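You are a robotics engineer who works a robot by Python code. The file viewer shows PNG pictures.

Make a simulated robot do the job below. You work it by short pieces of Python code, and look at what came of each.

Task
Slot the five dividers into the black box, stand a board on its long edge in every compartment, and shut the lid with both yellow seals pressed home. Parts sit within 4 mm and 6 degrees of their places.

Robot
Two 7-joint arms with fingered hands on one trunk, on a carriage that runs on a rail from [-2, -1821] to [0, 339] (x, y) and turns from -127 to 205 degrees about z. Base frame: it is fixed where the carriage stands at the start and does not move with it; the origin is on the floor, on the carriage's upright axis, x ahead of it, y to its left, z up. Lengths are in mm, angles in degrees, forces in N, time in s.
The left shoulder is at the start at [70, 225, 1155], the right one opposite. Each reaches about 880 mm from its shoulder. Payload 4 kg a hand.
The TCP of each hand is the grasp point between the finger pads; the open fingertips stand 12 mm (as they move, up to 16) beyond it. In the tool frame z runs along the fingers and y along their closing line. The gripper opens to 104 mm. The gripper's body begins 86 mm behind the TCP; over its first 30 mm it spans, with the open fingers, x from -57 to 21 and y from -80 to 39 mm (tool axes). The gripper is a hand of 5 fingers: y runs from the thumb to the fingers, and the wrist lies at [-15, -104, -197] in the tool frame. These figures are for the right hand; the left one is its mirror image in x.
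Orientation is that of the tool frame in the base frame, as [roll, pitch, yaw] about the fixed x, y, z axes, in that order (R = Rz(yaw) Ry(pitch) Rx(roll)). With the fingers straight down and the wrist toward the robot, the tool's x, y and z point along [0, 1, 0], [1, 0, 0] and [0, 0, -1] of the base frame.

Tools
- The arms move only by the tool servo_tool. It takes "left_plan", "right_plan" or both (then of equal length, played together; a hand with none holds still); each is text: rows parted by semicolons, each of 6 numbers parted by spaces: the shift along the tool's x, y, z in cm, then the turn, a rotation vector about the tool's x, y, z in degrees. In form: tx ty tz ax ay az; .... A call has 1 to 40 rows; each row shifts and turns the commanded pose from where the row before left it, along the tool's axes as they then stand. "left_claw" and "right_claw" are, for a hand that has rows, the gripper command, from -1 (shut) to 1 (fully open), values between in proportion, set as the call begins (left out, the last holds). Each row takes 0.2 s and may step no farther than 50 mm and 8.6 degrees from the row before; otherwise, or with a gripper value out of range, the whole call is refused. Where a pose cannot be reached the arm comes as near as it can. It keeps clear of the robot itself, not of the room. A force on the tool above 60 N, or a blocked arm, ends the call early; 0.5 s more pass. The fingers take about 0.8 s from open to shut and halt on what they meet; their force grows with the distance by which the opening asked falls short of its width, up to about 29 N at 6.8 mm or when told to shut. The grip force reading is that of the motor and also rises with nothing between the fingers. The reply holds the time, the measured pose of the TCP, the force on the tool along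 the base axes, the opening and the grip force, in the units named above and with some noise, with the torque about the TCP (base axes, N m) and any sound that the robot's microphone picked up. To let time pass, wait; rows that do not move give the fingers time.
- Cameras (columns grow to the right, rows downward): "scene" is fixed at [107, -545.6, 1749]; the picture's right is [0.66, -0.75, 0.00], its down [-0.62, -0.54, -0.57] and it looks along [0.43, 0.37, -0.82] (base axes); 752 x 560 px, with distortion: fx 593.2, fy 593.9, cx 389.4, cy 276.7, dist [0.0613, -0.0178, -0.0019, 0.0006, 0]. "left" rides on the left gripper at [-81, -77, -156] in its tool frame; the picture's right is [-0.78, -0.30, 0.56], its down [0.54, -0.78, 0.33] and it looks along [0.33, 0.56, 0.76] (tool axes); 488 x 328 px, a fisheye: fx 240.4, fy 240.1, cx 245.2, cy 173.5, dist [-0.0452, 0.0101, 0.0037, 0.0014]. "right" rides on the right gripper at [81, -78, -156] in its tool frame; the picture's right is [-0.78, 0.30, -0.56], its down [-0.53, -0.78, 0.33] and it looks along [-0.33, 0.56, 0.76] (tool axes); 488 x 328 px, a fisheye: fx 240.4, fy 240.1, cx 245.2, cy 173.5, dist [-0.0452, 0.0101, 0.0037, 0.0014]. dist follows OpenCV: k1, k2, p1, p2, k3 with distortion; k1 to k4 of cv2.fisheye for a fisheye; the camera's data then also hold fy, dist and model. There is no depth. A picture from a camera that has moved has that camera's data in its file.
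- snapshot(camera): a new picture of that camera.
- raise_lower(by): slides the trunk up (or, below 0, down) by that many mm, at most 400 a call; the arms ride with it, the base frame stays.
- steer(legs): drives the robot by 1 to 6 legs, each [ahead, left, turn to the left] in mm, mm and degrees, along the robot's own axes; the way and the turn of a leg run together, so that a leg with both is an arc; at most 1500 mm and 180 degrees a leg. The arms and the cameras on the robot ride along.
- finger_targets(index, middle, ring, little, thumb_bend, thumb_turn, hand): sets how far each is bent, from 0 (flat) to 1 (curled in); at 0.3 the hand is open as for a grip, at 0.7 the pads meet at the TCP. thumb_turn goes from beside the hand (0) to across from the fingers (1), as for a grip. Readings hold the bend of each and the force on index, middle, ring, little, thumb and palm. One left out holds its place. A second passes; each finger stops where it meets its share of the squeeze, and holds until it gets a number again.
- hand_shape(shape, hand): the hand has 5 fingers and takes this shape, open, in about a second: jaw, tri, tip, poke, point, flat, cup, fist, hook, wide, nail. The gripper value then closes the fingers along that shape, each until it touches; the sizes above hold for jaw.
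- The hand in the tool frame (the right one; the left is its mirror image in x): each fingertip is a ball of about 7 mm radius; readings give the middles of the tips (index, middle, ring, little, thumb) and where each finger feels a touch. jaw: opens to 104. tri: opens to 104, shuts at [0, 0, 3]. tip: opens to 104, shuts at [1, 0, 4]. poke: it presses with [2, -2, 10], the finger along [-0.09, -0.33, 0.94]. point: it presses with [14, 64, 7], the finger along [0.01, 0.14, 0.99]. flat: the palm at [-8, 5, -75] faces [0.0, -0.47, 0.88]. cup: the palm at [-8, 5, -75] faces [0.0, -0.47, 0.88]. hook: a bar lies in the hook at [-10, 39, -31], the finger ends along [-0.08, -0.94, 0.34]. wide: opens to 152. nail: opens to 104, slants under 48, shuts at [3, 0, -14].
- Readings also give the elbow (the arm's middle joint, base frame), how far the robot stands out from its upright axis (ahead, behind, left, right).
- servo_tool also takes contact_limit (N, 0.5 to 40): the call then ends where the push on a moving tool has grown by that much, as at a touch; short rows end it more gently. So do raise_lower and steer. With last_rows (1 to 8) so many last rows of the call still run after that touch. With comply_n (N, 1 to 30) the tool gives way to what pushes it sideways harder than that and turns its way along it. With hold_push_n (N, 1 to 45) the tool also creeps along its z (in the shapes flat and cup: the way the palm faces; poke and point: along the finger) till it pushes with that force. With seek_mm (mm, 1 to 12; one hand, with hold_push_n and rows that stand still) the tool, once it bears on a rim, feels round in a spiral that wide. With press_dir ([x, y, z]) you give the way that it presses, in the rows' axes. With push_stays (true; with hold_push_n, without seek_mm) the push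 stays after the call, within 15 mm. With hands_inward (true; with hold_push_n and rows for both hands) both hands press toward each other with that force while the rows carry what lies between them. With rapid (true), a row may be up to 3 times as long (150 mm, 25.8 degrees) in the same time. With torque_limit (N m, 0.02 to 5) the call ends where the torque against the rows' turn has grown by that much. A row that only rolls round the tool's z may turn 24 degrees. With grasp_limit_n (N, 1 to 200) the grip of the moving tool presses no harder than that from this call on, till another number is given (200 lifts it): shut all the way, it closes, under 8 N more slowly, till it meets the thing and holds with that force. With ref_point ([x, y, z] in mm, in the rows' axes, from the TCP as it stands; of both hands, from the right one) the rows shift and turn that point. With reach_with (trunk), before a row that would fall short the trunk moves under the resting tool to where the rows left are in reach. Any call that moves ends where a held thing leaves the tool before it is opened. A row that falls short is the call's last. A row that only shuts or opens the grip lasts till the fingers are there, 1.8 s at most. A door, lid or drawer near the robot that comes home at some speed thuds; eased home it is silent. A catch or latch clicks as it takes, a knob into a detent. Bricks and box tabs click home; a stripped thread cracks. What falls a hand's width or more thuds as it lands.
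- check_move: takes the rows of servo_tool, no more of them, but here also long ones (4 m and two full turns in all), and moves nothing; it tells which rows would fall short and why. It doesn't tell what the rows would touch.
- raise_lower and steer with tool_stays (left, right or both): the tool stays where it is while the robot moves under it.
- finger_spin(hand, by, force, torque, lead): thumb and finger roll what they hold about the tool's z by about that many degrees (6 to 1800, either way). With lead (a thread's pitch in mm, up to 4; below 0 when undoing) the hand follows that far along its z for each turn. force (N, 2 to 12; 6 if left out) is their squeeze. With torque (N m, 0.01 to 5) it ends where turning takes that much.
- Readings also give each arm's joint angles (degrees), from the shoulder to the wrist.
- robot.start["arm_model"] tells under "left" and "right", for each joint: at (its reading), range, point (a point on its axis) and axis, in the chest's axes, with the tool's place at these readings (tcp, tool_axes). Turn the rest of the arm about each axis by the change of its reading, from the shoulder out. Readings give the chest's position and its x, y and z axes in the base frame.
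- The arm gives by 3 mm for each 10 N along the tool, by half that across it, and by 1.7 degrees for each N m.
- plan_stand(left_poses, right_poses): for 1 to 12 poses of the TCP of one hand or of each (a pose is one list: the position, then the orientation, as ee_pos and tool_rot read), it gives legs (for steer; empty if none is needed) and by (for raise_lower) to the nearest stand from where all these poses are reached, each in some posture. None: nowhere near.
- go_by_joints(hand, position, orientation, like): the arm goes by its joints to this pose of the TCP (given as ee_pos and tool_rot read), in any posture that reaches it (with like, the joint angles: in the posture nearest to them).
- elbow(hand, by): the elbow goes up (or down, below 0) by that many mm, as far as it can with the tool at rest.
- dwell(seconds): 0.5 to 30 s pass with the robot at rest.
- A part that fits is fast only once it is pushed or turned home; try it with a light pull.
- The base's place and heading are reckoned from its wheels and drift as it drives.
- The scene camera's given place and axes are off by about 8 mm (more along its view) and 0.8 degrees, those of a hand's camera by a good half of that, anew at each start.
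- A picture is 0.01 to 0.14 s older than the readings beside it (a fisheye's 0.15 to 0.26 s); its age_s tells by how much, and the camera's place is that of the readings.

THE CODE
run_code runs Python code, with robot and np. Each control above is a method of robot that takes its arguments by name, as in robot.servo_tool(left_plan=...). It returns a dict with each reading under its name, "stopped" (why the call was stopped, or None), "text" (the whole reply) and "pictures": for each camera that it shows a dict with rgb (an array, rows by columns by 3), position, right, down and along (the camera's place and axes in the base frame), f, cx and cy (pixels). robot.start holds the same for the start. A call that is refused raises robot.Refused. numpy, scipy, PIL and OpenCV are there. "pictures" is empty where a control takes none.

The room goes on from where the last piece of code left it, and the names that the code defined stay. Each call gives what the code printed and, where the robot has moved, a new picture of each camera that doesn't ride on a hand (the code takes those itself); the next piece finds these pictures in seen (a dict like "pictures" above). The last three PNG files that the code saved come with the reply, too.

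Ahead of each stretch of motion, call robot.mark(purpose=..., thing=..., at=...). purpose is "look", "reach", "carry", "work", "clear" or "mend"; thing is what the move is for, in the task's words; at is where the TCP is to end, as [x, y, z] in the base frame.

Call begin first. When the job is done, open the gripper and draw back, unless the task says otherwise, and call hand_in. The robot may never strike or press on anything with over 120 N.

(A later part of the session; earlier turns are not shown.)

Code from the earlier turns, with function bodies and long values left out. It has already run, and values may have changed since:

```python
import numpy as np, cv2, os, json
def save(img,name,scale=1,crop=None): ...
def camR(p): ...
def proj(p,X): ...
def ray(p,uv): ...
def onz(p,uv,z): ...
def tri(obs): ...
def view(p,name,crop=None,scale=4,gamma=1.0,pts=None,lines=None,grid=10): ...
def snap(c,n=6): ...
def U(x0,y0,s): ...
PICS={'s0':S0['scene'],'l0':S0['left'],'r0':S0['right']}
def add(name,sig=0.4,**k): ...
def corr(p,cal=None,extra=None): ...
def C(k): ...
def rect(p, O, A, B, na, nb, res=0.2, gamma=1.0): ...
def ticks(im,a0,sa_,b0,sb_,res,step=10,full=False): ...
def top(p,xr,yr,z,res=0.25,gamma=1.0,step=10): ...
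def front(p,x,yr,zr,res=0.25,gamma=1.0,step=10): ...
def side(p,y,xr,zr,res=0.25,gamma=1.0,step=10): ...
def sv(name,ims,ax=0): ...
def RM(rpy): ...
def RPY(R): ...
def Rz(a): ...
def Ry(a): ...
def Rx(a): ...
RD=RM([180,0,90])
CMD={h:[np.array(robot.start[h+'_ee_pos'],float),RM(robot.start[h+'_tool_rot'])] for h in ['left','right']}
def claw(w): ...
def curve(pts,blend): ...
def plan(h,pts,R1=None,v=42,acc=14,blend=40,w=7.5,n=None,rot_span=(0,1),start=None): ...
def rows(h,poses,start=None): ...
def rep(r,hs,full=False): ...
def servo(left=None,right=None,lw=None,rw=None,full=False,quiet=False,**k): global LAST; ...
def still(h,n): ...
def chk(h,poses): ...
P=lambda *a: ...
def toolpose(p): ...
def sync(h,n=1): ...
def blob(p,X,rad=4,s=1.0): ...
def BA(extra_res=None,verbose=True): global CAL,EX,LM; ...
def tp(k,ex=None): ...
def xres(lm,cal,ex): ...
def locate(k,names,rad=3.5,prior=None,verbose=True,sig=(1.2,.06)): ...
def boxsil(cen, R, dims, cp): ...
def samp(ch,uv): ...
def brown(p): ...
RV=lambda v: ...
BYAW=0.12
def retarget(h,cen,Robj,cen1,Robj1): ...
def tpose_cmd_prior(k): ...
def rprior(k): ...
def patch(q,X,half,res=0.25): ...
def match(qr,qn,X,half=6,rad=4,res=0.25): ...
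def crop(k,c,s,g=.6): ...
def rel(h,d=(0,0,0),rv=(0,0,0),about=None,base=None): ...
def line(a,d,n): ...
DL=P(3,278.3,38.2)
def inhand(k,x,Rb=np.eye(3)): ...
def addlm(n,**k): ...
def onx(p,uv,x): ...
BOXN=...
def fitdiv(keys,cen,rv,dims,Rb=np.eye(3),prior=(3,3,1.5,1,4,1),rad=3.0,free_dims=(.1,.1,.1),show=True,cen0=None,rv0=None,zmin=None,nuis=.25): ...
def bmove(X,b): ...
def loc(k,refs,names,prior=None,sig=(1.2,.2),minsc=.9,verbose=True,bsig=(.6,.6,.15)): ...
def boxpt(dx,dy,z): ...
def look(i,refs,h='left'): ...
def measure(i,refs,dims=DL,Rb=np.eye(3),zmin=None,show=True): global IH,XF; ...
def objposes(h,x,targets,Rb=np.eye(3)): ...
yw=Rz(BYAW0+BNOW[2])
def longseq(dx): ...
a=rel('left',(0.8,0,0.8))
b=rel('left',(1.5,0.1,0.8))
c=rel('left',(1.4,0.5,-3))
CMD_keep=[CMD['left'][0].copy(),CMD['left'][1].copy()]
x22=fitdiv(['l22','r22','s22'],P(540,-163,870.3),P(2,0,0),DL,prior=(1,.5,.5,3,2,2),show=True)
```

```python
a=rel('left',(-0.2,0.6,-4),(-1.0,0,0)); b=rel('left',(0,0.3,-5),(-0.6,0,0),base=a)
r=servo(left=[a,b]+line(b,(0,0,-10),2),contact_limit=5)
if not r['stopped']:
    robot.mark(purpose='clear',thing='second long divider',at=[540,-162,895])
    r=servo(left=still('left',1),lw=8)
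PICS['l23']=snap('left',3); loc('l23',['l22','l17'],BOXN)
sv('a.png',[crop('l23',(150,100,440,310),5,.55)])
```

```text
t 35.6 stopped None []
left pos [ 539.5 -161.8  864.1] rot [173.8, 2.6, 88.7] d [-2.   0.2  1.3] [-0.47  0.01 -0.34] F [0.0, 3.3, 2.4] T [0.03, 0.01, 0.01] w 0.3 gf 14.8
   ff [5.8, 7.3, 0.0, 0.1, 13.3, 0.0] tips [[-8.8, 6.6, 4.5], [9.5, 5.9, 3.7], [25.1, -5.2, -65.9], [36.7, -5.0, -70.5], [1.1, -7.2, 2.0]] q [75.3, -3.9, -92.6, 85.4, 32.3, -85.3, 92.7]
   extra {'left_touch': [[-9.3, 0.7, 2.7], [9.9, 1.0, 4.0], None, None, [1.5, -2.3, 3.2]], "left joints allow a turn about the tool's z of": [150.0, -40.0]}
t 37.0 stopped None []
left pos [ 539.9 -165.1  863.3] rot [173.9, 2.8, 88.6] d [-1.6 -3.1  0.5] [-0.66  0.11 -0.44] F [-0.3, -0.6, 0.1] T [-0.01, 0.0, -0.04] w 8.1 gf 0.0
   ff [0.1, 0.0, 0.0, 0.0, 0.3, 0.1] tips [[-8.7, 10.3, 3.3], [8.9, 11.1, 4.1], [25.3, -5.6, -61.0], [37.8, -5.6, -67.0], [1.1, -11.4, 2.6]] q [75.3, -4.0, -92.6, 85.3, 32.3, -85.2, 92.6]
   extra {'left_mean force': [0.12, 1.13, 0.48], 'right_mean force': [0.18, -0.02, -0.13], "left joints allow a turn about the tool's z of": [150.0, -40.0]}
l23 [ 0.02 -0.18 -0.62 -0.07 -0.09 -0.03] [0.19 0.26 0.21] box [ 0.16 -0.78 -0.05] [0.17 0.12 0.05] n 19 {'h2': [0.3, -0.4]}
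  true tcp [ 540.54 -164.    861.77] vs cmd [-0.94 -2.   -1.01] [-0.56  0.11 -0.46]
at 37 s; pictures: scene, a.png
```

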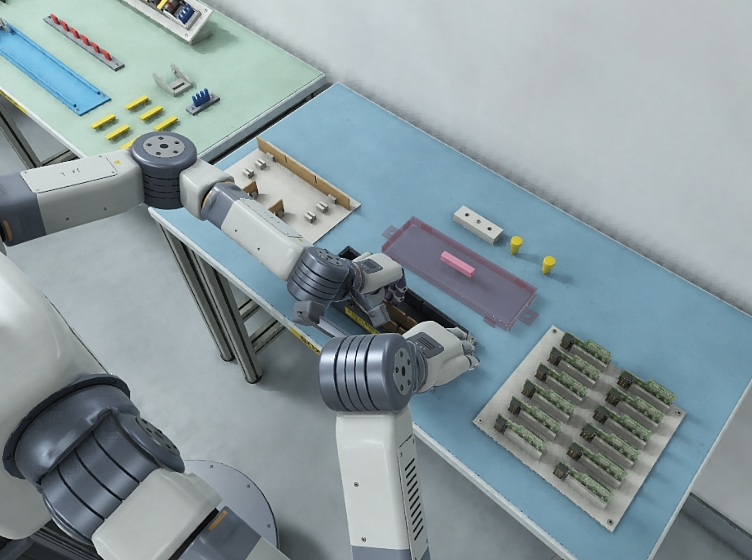

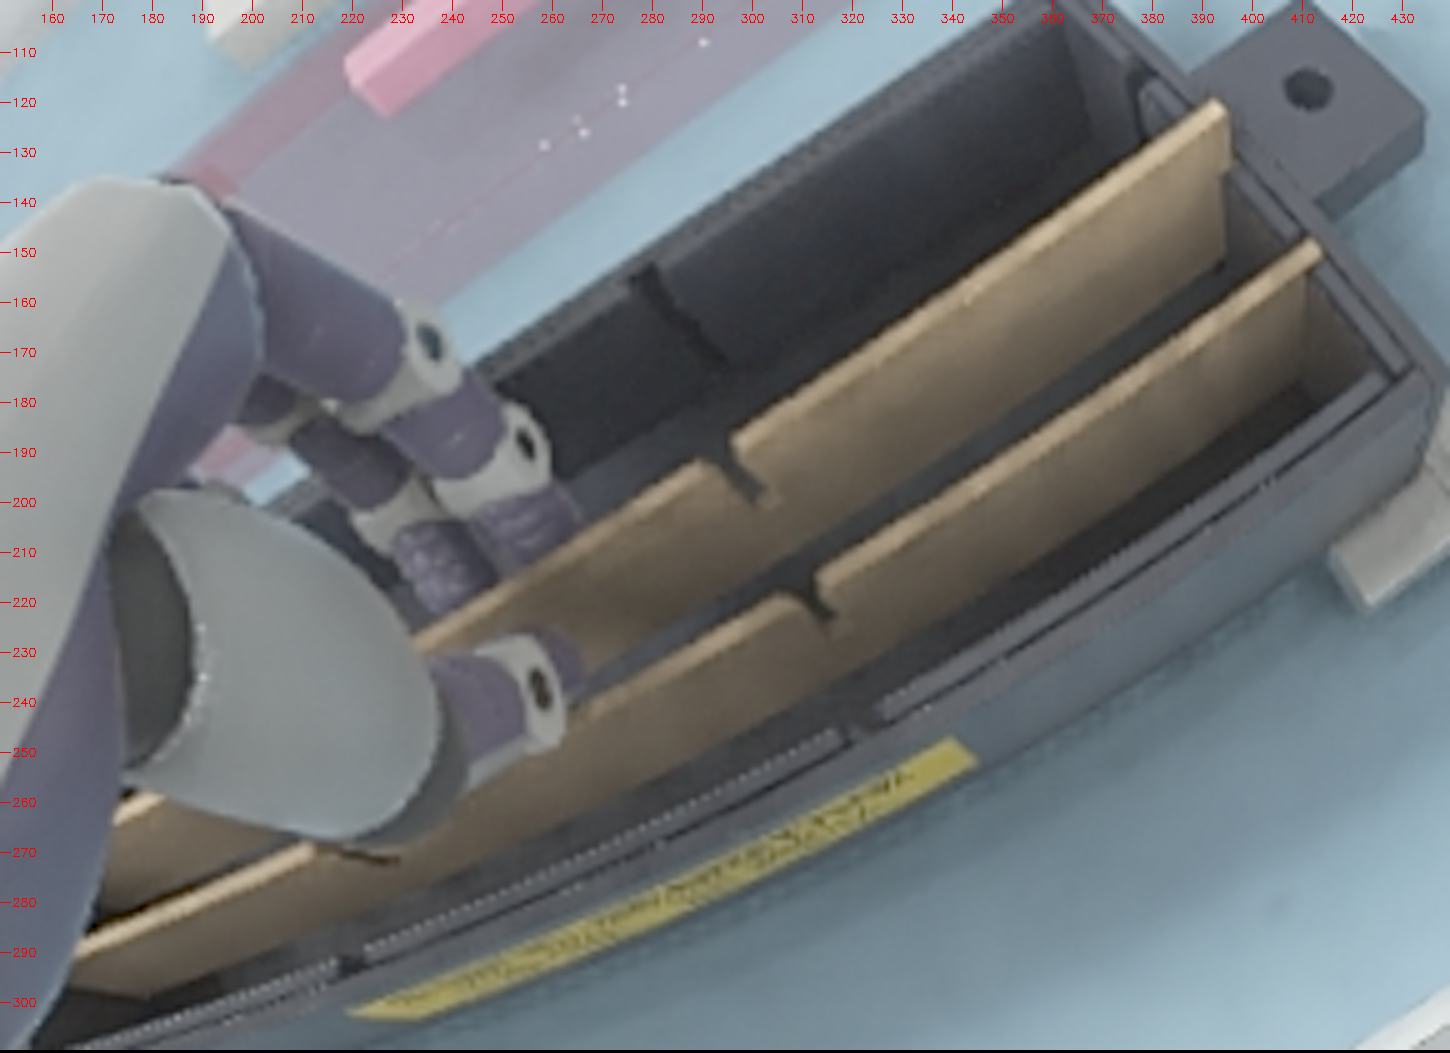

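```python
PICS['s23']=snap('scene'); PICS['r23']=snap('right'); loc('r23',['r0'],BOXN,verbose=False)
sv('a.png',[front(C(k),538.6,(-320,0),(820,890),0.22,0.6) for k in ['l23','r23','s23']])
```

```text
at 37 s; pictures: a.png
```

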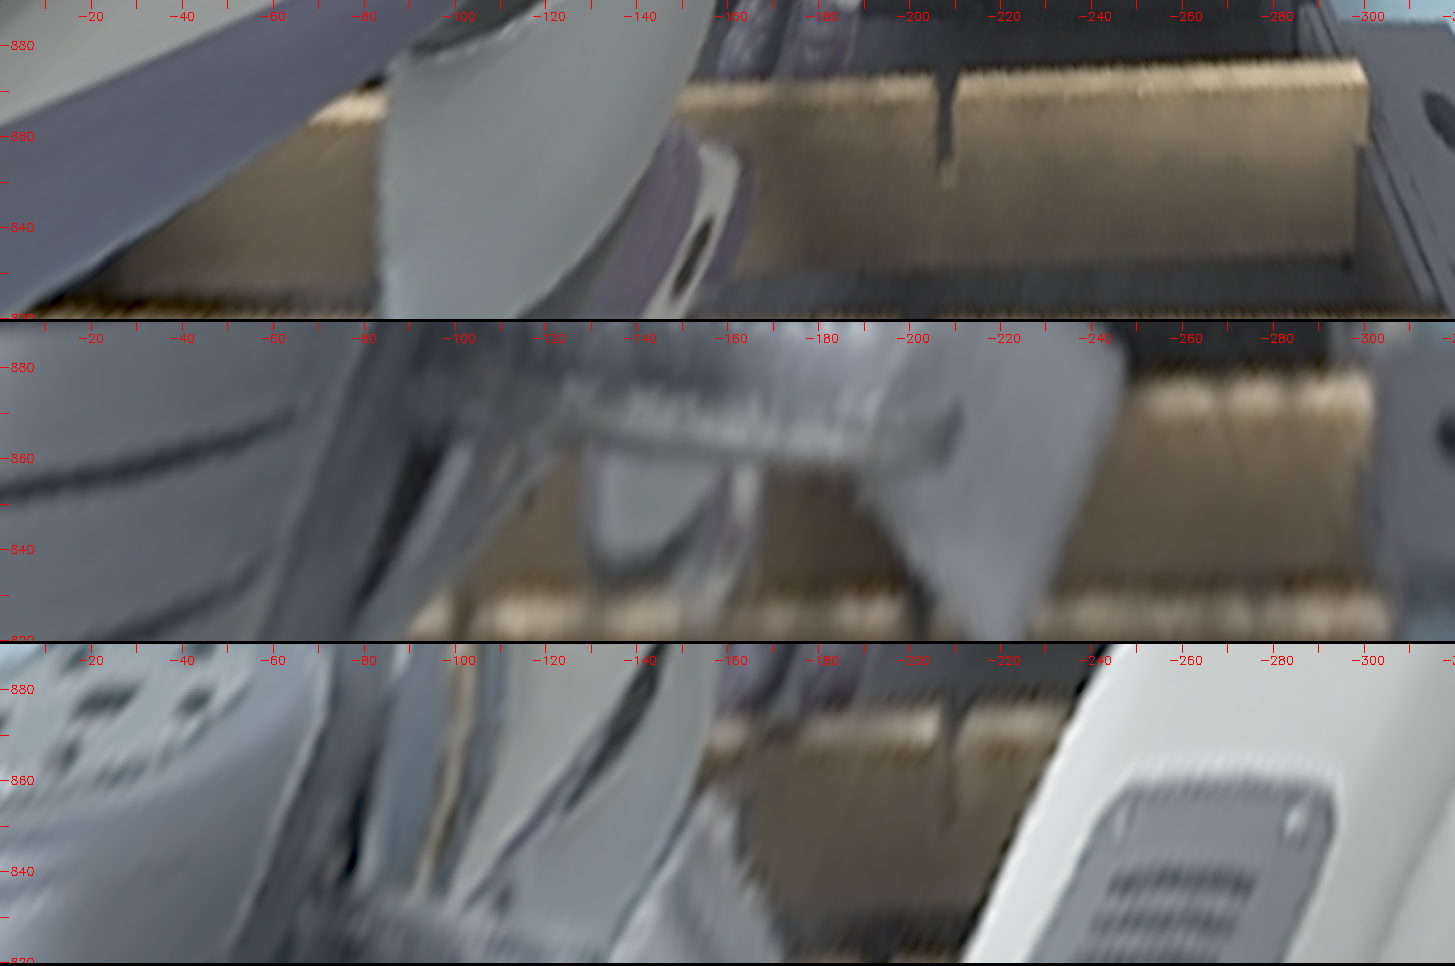

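```python
t,R=tp('l23'); CMD['left']=[t,R]
robot.mark(purpose='work',thing='second long divider',at=[529,-188,871])
RPR=Rz(BYAW)@Ry(-2.5)@RD
servo(left=plan('left',[P(t[0],t[1],885),P(529.2,-188,885),P(529.2,-188,881)],RPR,v=20,acc=9,blend=[6,3],rot_span=(.2,1)))
r=servo(left=line(CMD['left'],(0,0,-11),3)+[rel('left',(0,0,-11))],contact_limit=14)
PICS['l24']=snap('left',3); loc('l24',['l23','l17'],BOXN)
sv('a.png',[crop('l24',(150,100,440,310),4,.55),front(C('l24'),538.6,(-320,0),(820,890),0.25,0.6)])
```

```text
t 38.4 stopped None []
left pos [ 528.6 -187.8  884.1] rot [177.6, 0.1, 90.5] d [-0.6  0.2  3.1] [-0.1   0.1   0.38] F [0.2, 0.3, 0.0] T [0.0, 0.0, 0.0] w 9.6 gf 0.0
   ff [0.0, 0.0, 0.0, 0.1, 0.0, 0.0] tips [[-8.9, 11.4, 3.9], [8.9, 11.1, 4.1], [24.9, -6.6, -55.2], [35.9, -8.6, -62.5], [0.8, -12.2, 2.2]] q [77.4, -9.9, -90.2, 79.4, 38.2, -89.5, 90.1]
   extra {"left joints allow a turn about the tool's z of": [140.0, -30.0]}
t 39.4 stopped None []
left pos [ 528.  -188.7  873.4] rot [177.6, 0.2, 90.5] d [-1.2 -0.7  3.4] [-0.2   0.1   0.38] F [-0.2, 0.3, 0.0] T [0.01, 0.02, 0.01] w 9.7 gf 0.1
   ff [0.0, 0.4, 0.1, 0.1, 0.0, 0.1] tips [[-8.9, 11.4, 3.9], [8.9, 11.1, 4.1], [24.9, -6.6, -55.2], [35.9, -8.6, -62.5], [0.8, -12.2, 2.2]] q [76.5, -9.9, -90.9, 79.0, 37.3, -88.8, 90.4]
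   extra {'left_touch': [None, [13.2, 9.9, 12.2], None, None, None], "left joints allow a turn about the tool's z of": [140.0, -30.0]}
l24 [-0.25 -0.98 -0.92 -0.03 -0.31 -0.  ] [0.22 0.31 0.24] box [-0.05 -0.98 -0.15] [0.2  0.15 0.06] n 19 {'h1': [-0.1, 0.4], 'earRc2': [-0.2, -0.4], 'gFR': [-0.4, 0.2], 'labR': [1.0, -0.2], 'kNRe': [-1.3, -0.1]}
  true tcp [ 528.82 -187.32  872.05] vs cmd [-0.38  0.68  2.05] [-0.22 -0.05  0.21]
at 39 s; pictures: scene, a.png
```

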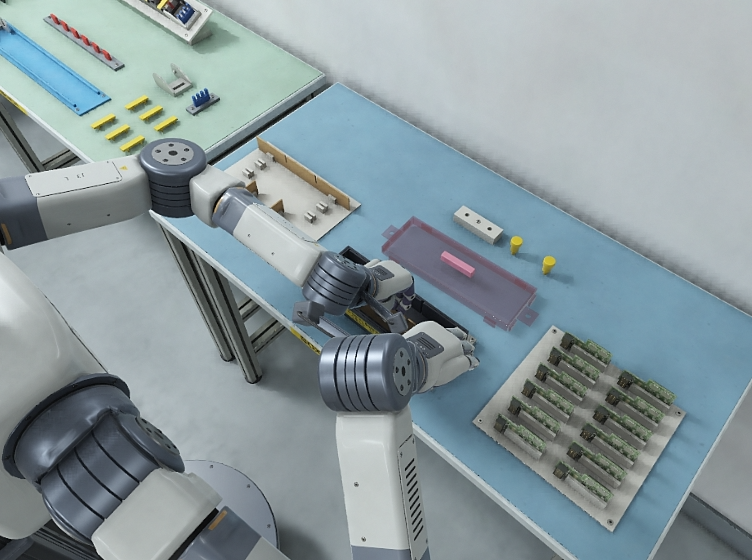

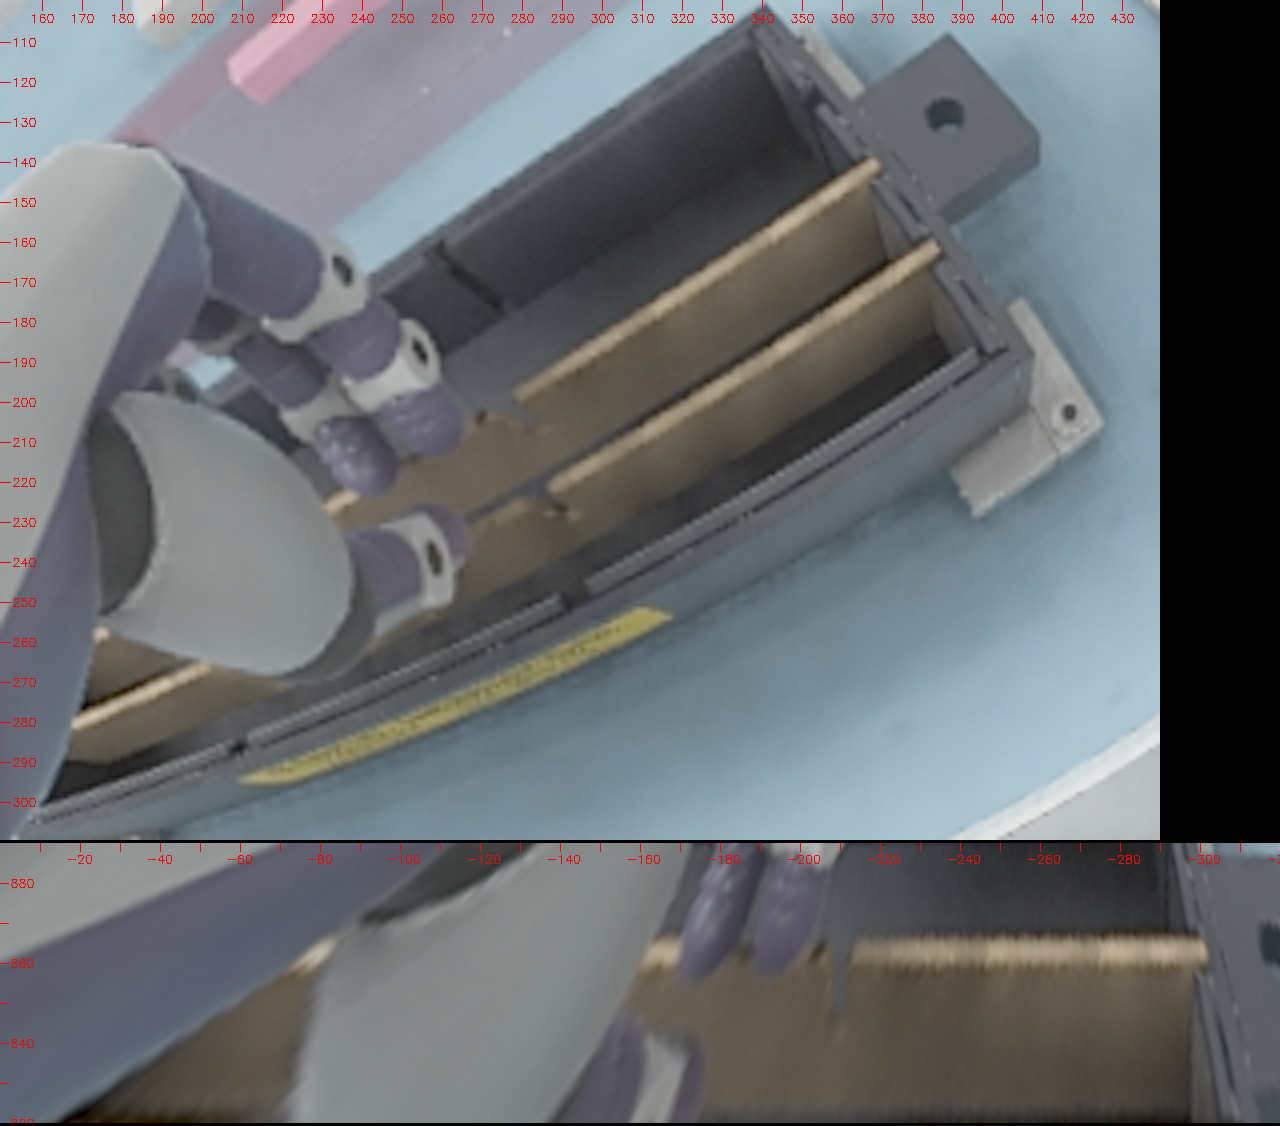

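```python
robot.mark(purpose='reach',thing='third long divider',at=[680,204,858])
CMD['left'][0]=CMD['left'][0]+P(-0.4,0.4,1.5)
CMD['left'][1]=RV([-0.2,0,0.3])@CMD['left'][1]
RP=Rz(BYAW)@Ry(-4.5)@RD
p0=CMD['left'][0]
r=servo(left=plan('left',[P(p0[0],p0[1],905),P(679.8,203.8,905),P(679.8,203.8,858.5)],RP,v=42,acc=10,blend=[22,22],rot_span=(.05,.85)),lw=14)
if max(r['left_finger forces'])<2:
    r=servo(left=still('left',2),lw=0,grasp_limit_n=15)
PICS['l25']=snap('left'); PICS['s25']=snap('scene')
loc('l25',['l14','l13','l3'],['dNR','kFL','dcNR','lidL','S2tf','S2tn','blkFL','h1'],sig=(1.2,.08))
x25=fitdiv(['l25','s25'],P(679.8,203.8,842.5),P(0,0,.12),DL,prior=(3,3,.5,.2,3,.5),show=False); IH=inhand('l25',x25)
sv('a.png',[crop('l25',(150,100,440,310),4,.8)])
view(PICS['s25'],'b.png',(290,220,480,370),6,.7)
```

```text
t 43.0 stopped None []
left pos [680.4 203.6 859.7] rot [175.5, -0.3, 90.1] d [ 0.6 -0.2  1.2] [ 0.3   0.   -0.02] F [0.3, 0.9, 0.4] T [0.01, -0.03, -0.02] w 12.0 gf 0.2
   ff [0.0, 0.0, 0.0, 0.1, 0.0, 0.1] tips [[-9.0, 15.2, 3.7], [8.8, 14.8, 4.1], [24.9, -6.6, -55.2], [35.9, -8.6, -62.5], [-0.7, -15.2, 2.9]] q [76.1, 41.7, -87.0, 88.4, 44.7, -58.0, 59.2]
   extra {"left joints allow a turn about the tool's z of": [110.0, -120.0]}
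t 44.8 stopped None []
left pos [680.2 203.5 859.5] rot [175.5, -0.3, 90.1] d [ 0.4 -0.3  1. ] [ 0.3   0.   -0.02] F [-0.3, -0.4, 0.0] T [0.0, 0.05, 0.03] w 0.0 gf 15.7
   ff [7.1, 6.4, 0.1, 0.0, 13.4, 0.1] tips [[-7.9, 7.2, 4.5], [8.5, 7.0, 4.6], [24.5, -5.8, -63.1], [36.5, -7.7, -68.4], [-0.7, -5.7, 3.1]] q [76.1, 41.7, -87.0, 88.4, 44.7, -58.0, 59.3]
   extra {'left_mean force': [-0.2, 0.24, 0.16], 'left_touch': [[-8.3, 2.4, 4.3], [9.2, 2.7, 3.4], None, None, [-0.1, -1.6, 3.3]], 'right_mean force': [0.06, -0.02, 0.05], "left joints allow a turn about the tool's z of": [110.0, -120.0]}
l25 [ 1.2   0.86 -0.19  0.01 -0.01  0.02] [0.58 0.81 0.88] box [ 0.2  -0.95 -0.03] [0.6  0.6  0.15] n 1 {}
  true tcp [680.59 204.21 859.23] vs cmd [0.79 0.41 0.73] [ 0.35 -0.07 -0.  ]
cen [680.92 204.67 842.99] [0.29 0.34 0.38] rot [-0.02  1.04 -0.11] [0.16 0.59 0.13] nuis [-0.  -0.  -0.1 -0.   0.1 -0.2 -0.   0. ] n [130, 152]
bottom ends [[680.83, 343.82, 823.85], [680.31, 65.51, 823.94]] top ends [[681.52, 343.83, 862.04], [681.0, 65.53, 862.13]]
in hand [ 0.37 -0.97 16.21] [-0.37  5.62 -0.22]
at 45 s; pictures: scene, a.png, b.png
```

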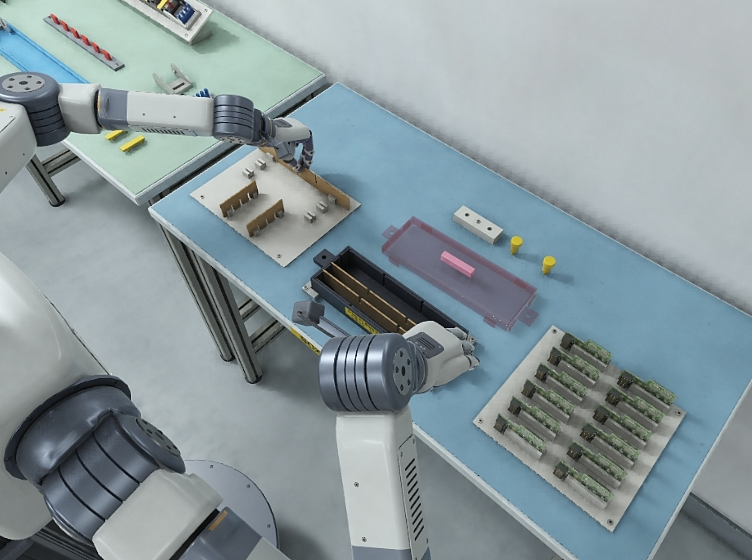

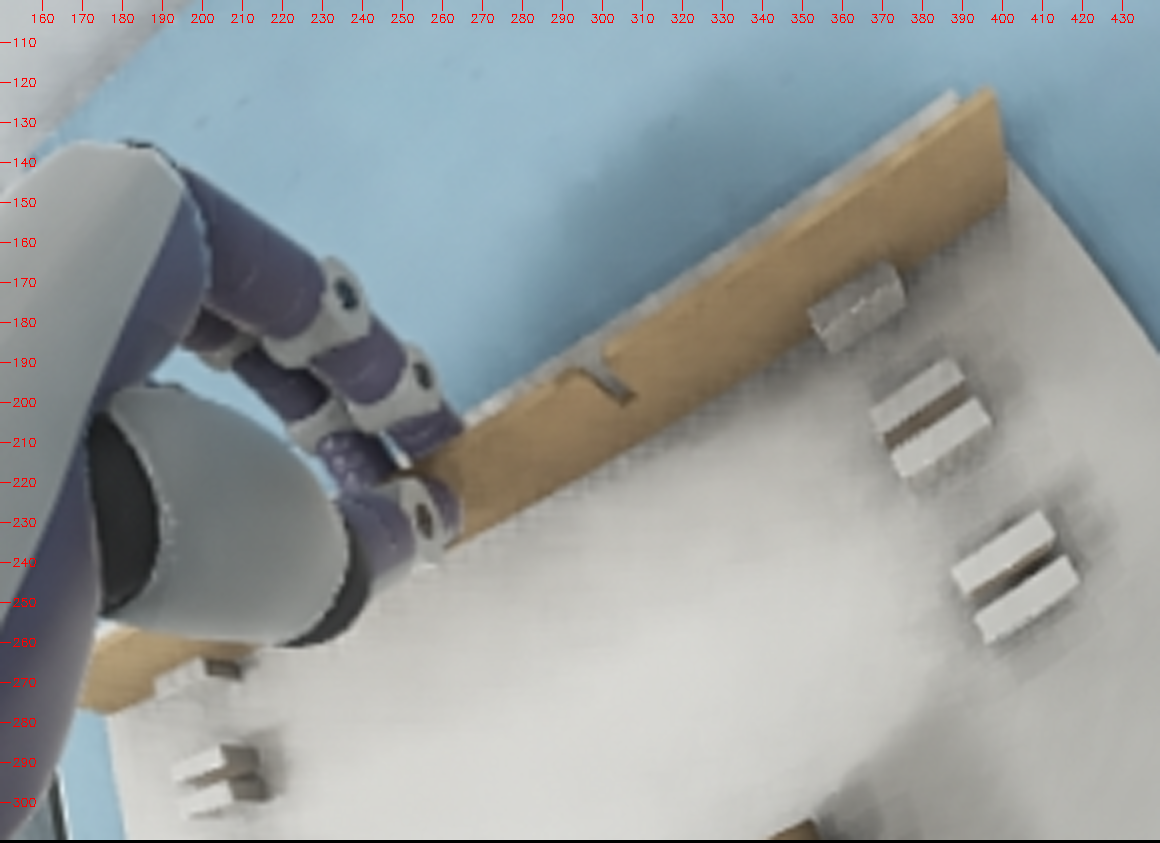

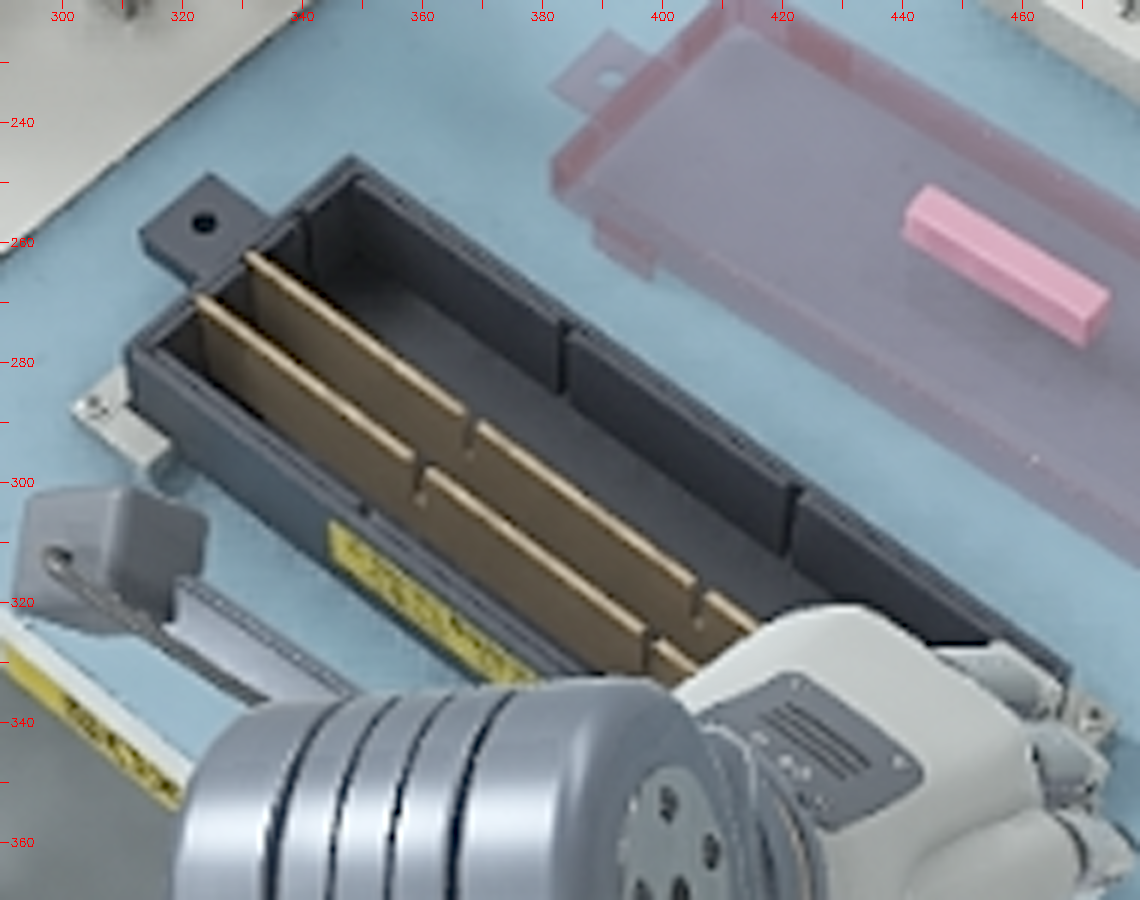

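```python
robot.mark(purpose='carry',thing='third long divider',at=[562,-163,866])
t,R=tp('l25'); CMD['left']=[t,R]
p1,R1=retarget('left',x25[:3],RV(x25[3:6]),boxpt(22,1.0,890.5),yw@Rx(1.8))
ps=plan('left',[P(t[0],t[1],920),P(p1[0],p1[1],920),p1],R1,v=38,acc=9,blend=[22,10],rot_span=(.1,.9))
servo(left=ps+[ps[-1]]*2)
ks=measure(26,['l15','l17'])
print('groove',boxpt(22,139.6,861).round(2),boxpt(22,-139.6,861).round(2))
```

```text
t 48.5 stopped None []
left pos [ 560.1 -164.   907.9] rot [174.6, -1.5, 90.2] d [-1.3 -1.1  1.2] [-0.66  0.22 -0.12] F [0.2, -0.7, -0.4] T [-0.01, 0.01, -0.03] w 0.0 gf 14.9
   ff [7.0, 6.2, 0.0, 0.0, 13.3, 0.1] tips [[-7.9, 7.2, 4.5], [8.5, 7.0, 4.6], [25.4, -5.4, -65.2], [37.0, -5.1, -69.9], [-0.7, -5.7, 3.1]] q [80.6, -7.1, -89.6, 79.9, 38.1, -89.2, 86.9]
   extra {'left_mean force': [0.27, -0.22, -0.15], 'left_touch': [[-8.0, 3.6, 4.0], [8.6, 1.8, 2.9], None, None, [-0.1, -0.1, 2.6]], 'right_mean force': [0.04, 0.0, 0.01], "left joints allow a turn about the tool's z of": [140.0, -40.0]}
l26 [ 1.03  1.87 -0.46 -0.05 -0.06  0.14] [0.26 0.31 0.26] box [ 0.3  -1.   -0.02] [0.17 0.13 0.05] n 18 {'earR': [0.1, 0.7], 'labL': [-1.1, 0.4], 'labR': [-0.1, -0.4], 'kNRe': [-0.4, -0.1]}
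  true tcp [ 560.87 -163.34  907.24] vs cmd [-0.56 -0.45  0.54] [-0.55  0.13 -0.06]
expected [ 561.45 -162.52  891.03] [1.25 0.13 0.03]
cen [ 561.68 -162.59  890.73] [0.32 0.35 0.44] rot [1.93 0.74 0.63] [0.27 0.54 0.18] nuis [-0.1 -0.   0.1  0.1  0.   0.1  0.1  0.   0.1  0.1 -0.1 -0.1] n [175, 170, 72]
bottom ends [[559.92, -22.89, 876.35], [562.94, -301.01, 866.93]] top ends [[560.42, -24.17, 914.52], [563.44, -302.3, 905.11]]
in hand [ 0.28 -0.78 16.53] [0.35 6.23 0.35]
groove [561.83 -23.32 861.  ] [ 562.27 -302.52  861.  ]
at 49 s; pictures: scene, fit.png
```

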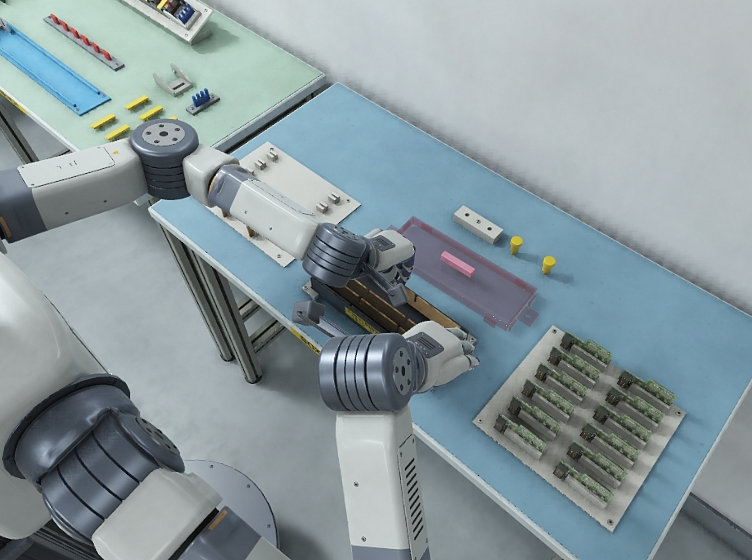

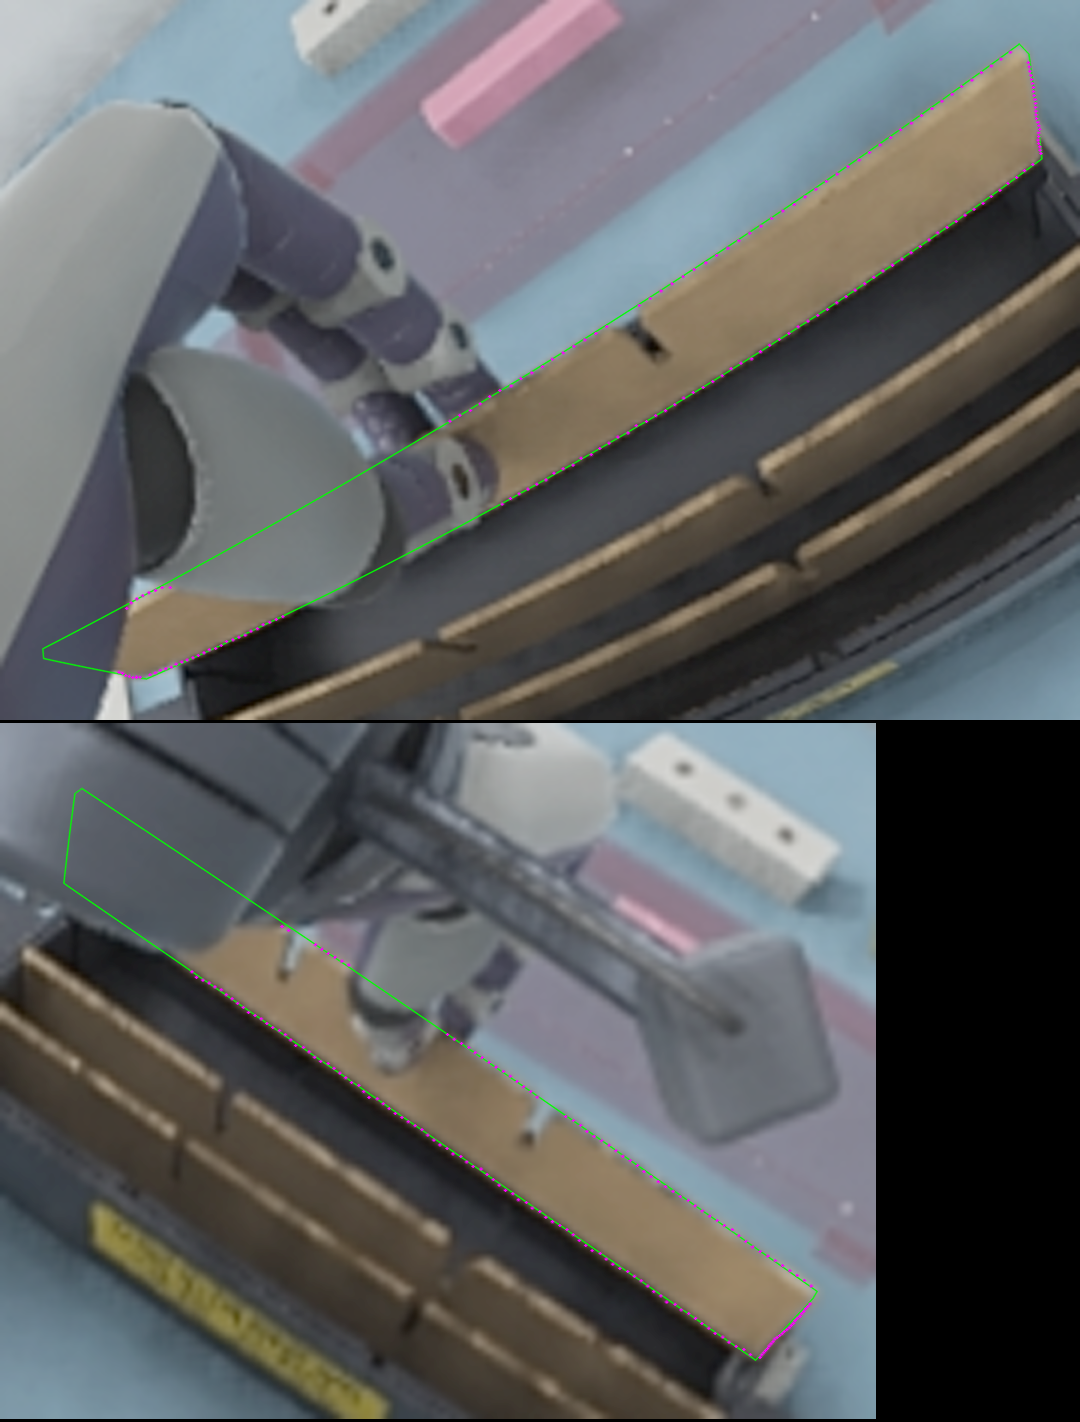

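```python
seq=[(boxpt(22,0.8,888),yw@Rx(1.9)),(boxpt(22,0.8,885),yw@Rx(1.9)),(boxpt(22,0.6,882),yw@Rx(1.9)),(boxpt(22,0.0,879.5),yw@Rx(1.8))]
ps=objposes('left',XF,seq)
r=servo(left=ps+[ps[-1]]*2)
ks=measure(27,['l26','l17'],show=False)
sv('b.png',[top(C(k),(520,600),yr,861,0.12,0.5) for k,yr in [('l27',(-55,0)),('l27',(-325,-275)),('r27',(-325,-275))]],1)
```

```text
t 49.8 stopped None []
left pos [ 560.9 -163.2  897.8] rot [173.8, -1.6, 89.8] d [-0.1  0.4  1.8] [0.13 0.02 0.08] F [0.6, 0.4, -0.3] T [-0.01, 0.02, 0.0] w 0.0 gf 14.7
   ff [7.0, 6.4, 0.0, 0.0, 13.4, 0.1] tips [[-7.9, 7.2, 4.5], [8.5, 7.0, 4.6], [25.4, -5.4, -65.2], [37.0, -5.1, -69.9], [-0.7, -5.7, 3.1]] q [79.7, -7.0, -90.6, 79.9, 36.6, -88.2, 87.4]
   extra {'left_mean force': [-0.32, -0.14, -0.3], 'left_touch': [[-7.9, 3.4, 4.7], [9.4, 2.1, 3.7], None, None, [-0.7, 0.9, 2.9]], 'right_mean force': [-0.14, 0.26, 0.28], "left joints allow a turn about the tool's z of": [140.0, -40.0]}
l27 [ 0.81 -0.02 -2.15 -0.08 -0.08 -0.05] [0.23 0.27 0.25] box [ 0.22 -0.95 -0.03] [0.16 0.12 0.05] n 18 {'boxFR': [0.4, 0.5]}
  true tcp [ 561.33 -164.09  896.56] vs cmd [ 0.3  -0.47  0.55] [0.16 0.   0.05]
expected [ 562.35 -163.34  880.05] [1.96 0.   0.14]
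cen [ 562.64 -163.5   879.88] [0.34 0.42 0.47] rot [2.17 0.27 0.12] [0.33 0.56 0.2 ] nuis [ 0.   0.   0.   0.   0.  -0.   0.1 -0.   0.   0.1 -0.1 -0. ] n [174, 166, 63]
bottom ends [[562.27, -23.73, 866.07], [562.83, -301.83, 855.53]] top ends [[562.45, -25.17, 904.24], [563.01, -303.27, 893.7]]
in hand [ 0.12 -0.51 16.72] [0.56 6.5  0.31]
at 50 s; pictures: scene, b.png
```

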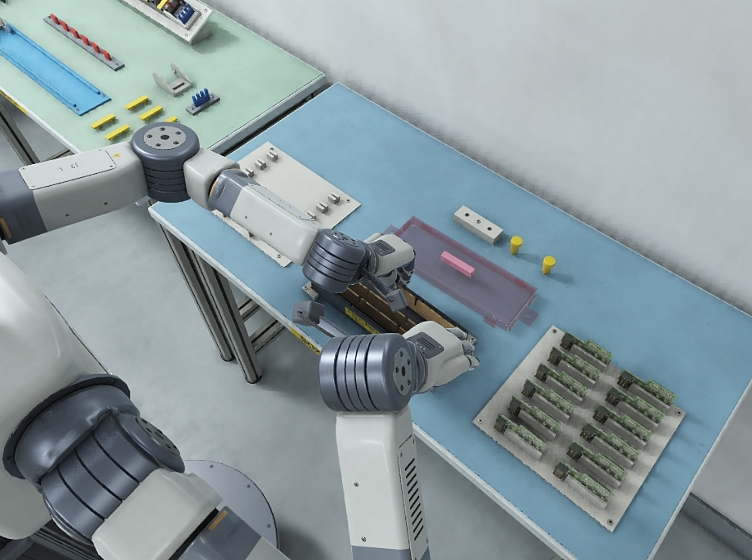

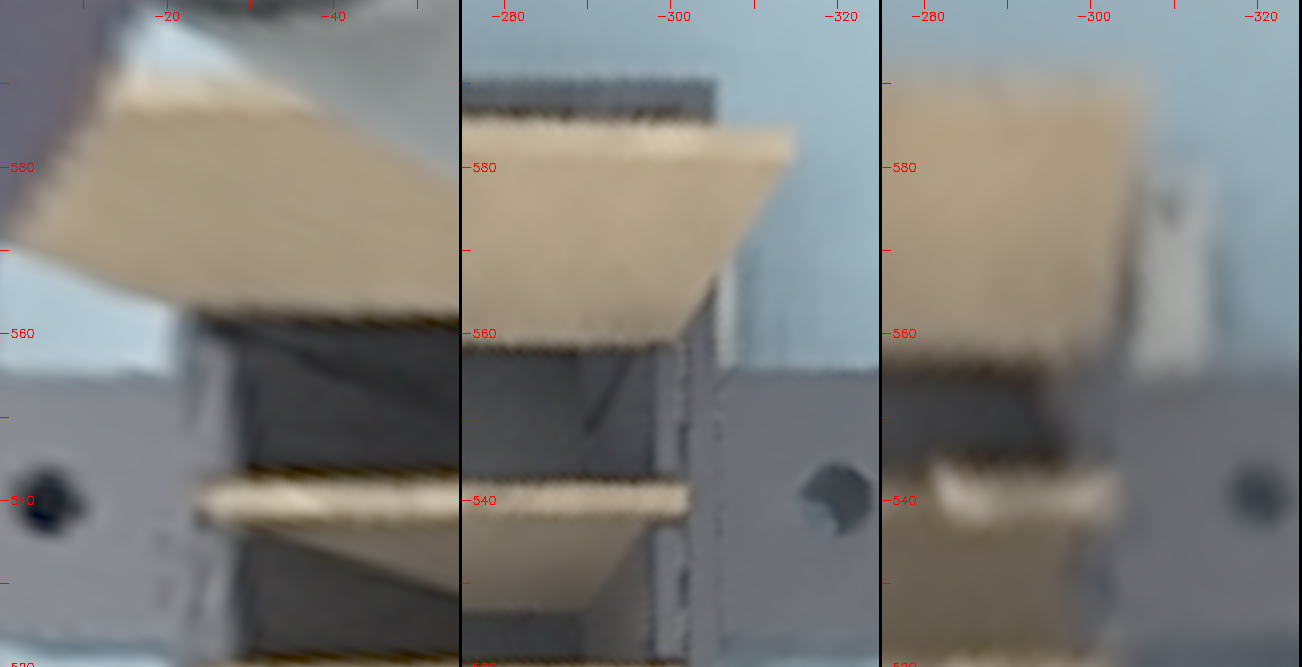

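```python
seq=[(boxpt(22,-0.7,878),yw@Rx(1.6)),(boxpt(22,-0.6,875.5),yw@Rx(1.0)),(boxpt(22,-0.4,872.5),yw@Rx(0.5)),(boxpt(22,-0.1,869),yw@Rx(0.1))]
ps=objposes('left',XF,seq)
r=servo(left=ps+[ps[-1]]*2)
ks=measure(28,['l27','l26'],show=False)
sv('b.png',[top(C(k),(520,600),yr,861,0.12,0.5) for k,yr in [('l28',(-55,0)),('l28',(-325,-275)),('r28',(-325,-275))]],1)
```

```text
t 51.1 stopped None []
left pos [ 559.2 -162.7  886.9] rot [173.6, 0.0, 89.8] d [-1.5  0.3  1.2] [0.44 0.1  0.05] F [-0.3, -0.3, 0.4] T [0.05, -0.04, -0.03] w 0.0 gf 14.6
   ff [6.6, 7.0, 0.1, 0.0, 13.6, 0.0] tips [[-7.9, 7.2, 4.5], [9.1, 6.8, 2.5], [25.4, -5.4, -65.2], [37.0, -5.1, -69.9], [-0.7, -5.7, 3.1]] q [78.1, -5.7, -91.1, 81.3, 35.0, -86.8, 89.0]
   extra {'left_mean force': [0.19, 0.31, 0.58], 'left_touch': [[-7.4, 2.9, 2.9], [8.9, 1.7, 3.8], None, None, [0.8, -0.9, 2.8]], 'right_mean force': [-0.4, 0.07, 0.29], "left joints allow a turn about the tool's z of": [140.0, -40.0]}
l28 [ 0.82 -0.67 -0.4   0.01  0.08  0.05] [0.24 0.29 0.24] box [ 0.12 -0.99 -0.02] [0.17 0.13 0.04] n 18 {'kNRe': [0.5, -0.2]}
  true tcp [ 559.93 -162.08  885.65] vs cmd [-0.73  0.92 -0.02] [0.33 0.17 0.01]
expected [ 561.27 -162.    868.98] [0.43 0.17 0.1 ]
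cen [ 561.24 -160.27  868.86] [0.41 0.48 0.56] rot [ 2.4  -0.52 -0.31] [0.47 0.82 0.3 ] nuis [-0.  -0.1  0.2 -0.   0.1  0.3  0.1  0.1 -0.   0.  -0.  -0. ] n [101, 89, 43]
bottom ends [[562.14, -20.44, 855.6], [560.69, -298.49, 843.96]] top ends [[561.8, -22.04, 893.77], [560.34, -300.09, 882.12]]
in hand [ 1.85 -0.55 16.83] [ 2.5   5.81 -0.21]
at 51 s; pictures: scene, b.png
```

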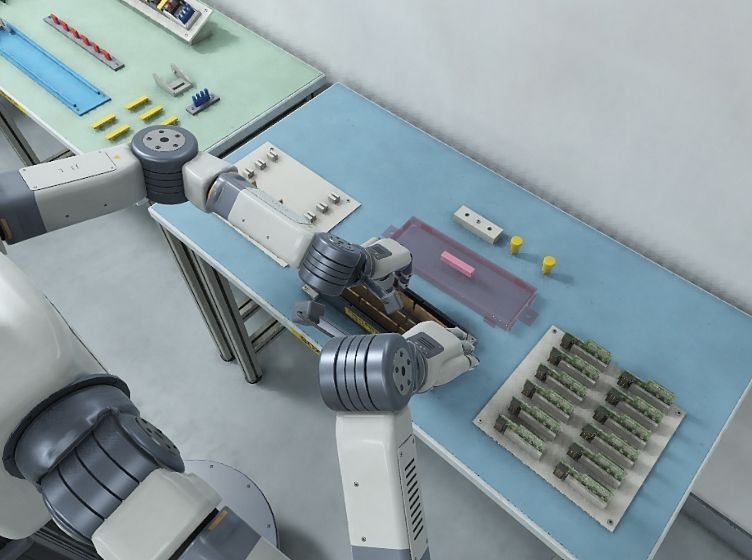

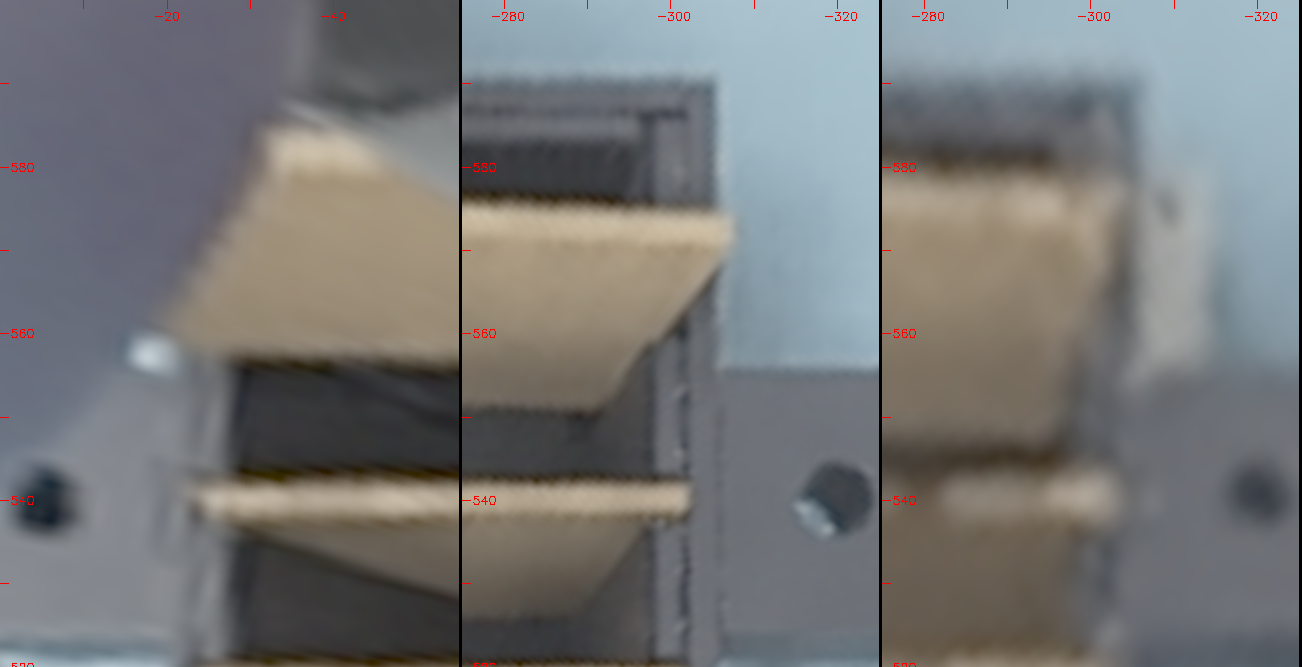

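```python
x28=fitdiv(['l28','r28','s28'],P(560.5,-161,868.9),P(4.5,0,0.6),DL,prior=(2,2,.3,.1,2,2),show=True); inhand('l28',x28)
sv('a.png',[np.concatenate([crop(k,c,12,.5) for c in [(155,250,212,305),(375,115,425,170)]],1) for k in ['l28']])
for k in ['l26','l27','l28']: print(k,tp(k)[0].round(2),toolpose(PICS[k])[0].round(2),PICS[k]['ee'])
```

```text
cen [ 561.23 -161.58  868.95] [0.31 0.4  0.3 ] rot [ 4.49 -0.47  0.86] [0.1  0.79 0.16] nuis [ 0.   0.1  0.   0.1  0.1  0.  -0.2 -0.1 -0.1 -0.   0.   0. ] n [101, 90, 42]
bottom ends [[559.25, -21.38, 860.79], [563.51, -298.79, 839.03]] top ends [[558.95, -24.37, 898.88], [563.21, -301.79, 877.11]]
in hand [ 0.53 -0.55 16.74] [4.66 5.86 0.84]
l26 [ 560.87 -163.34  907.24] [ 559.89 -165.32  907.67] [ 560.1 -164.   907.9]
l27 [ 561.33 -164.09  896.56] [ 560.24 -163.78  898.69] [ 560.9 -163.2  897.8]
l28 [ 559.93 -162.08  885.65] [ 559.38 -161.52  886.16] [ 559.2 -162.7  886.9]
at 51 s; pictures: fit.png, a.png
```

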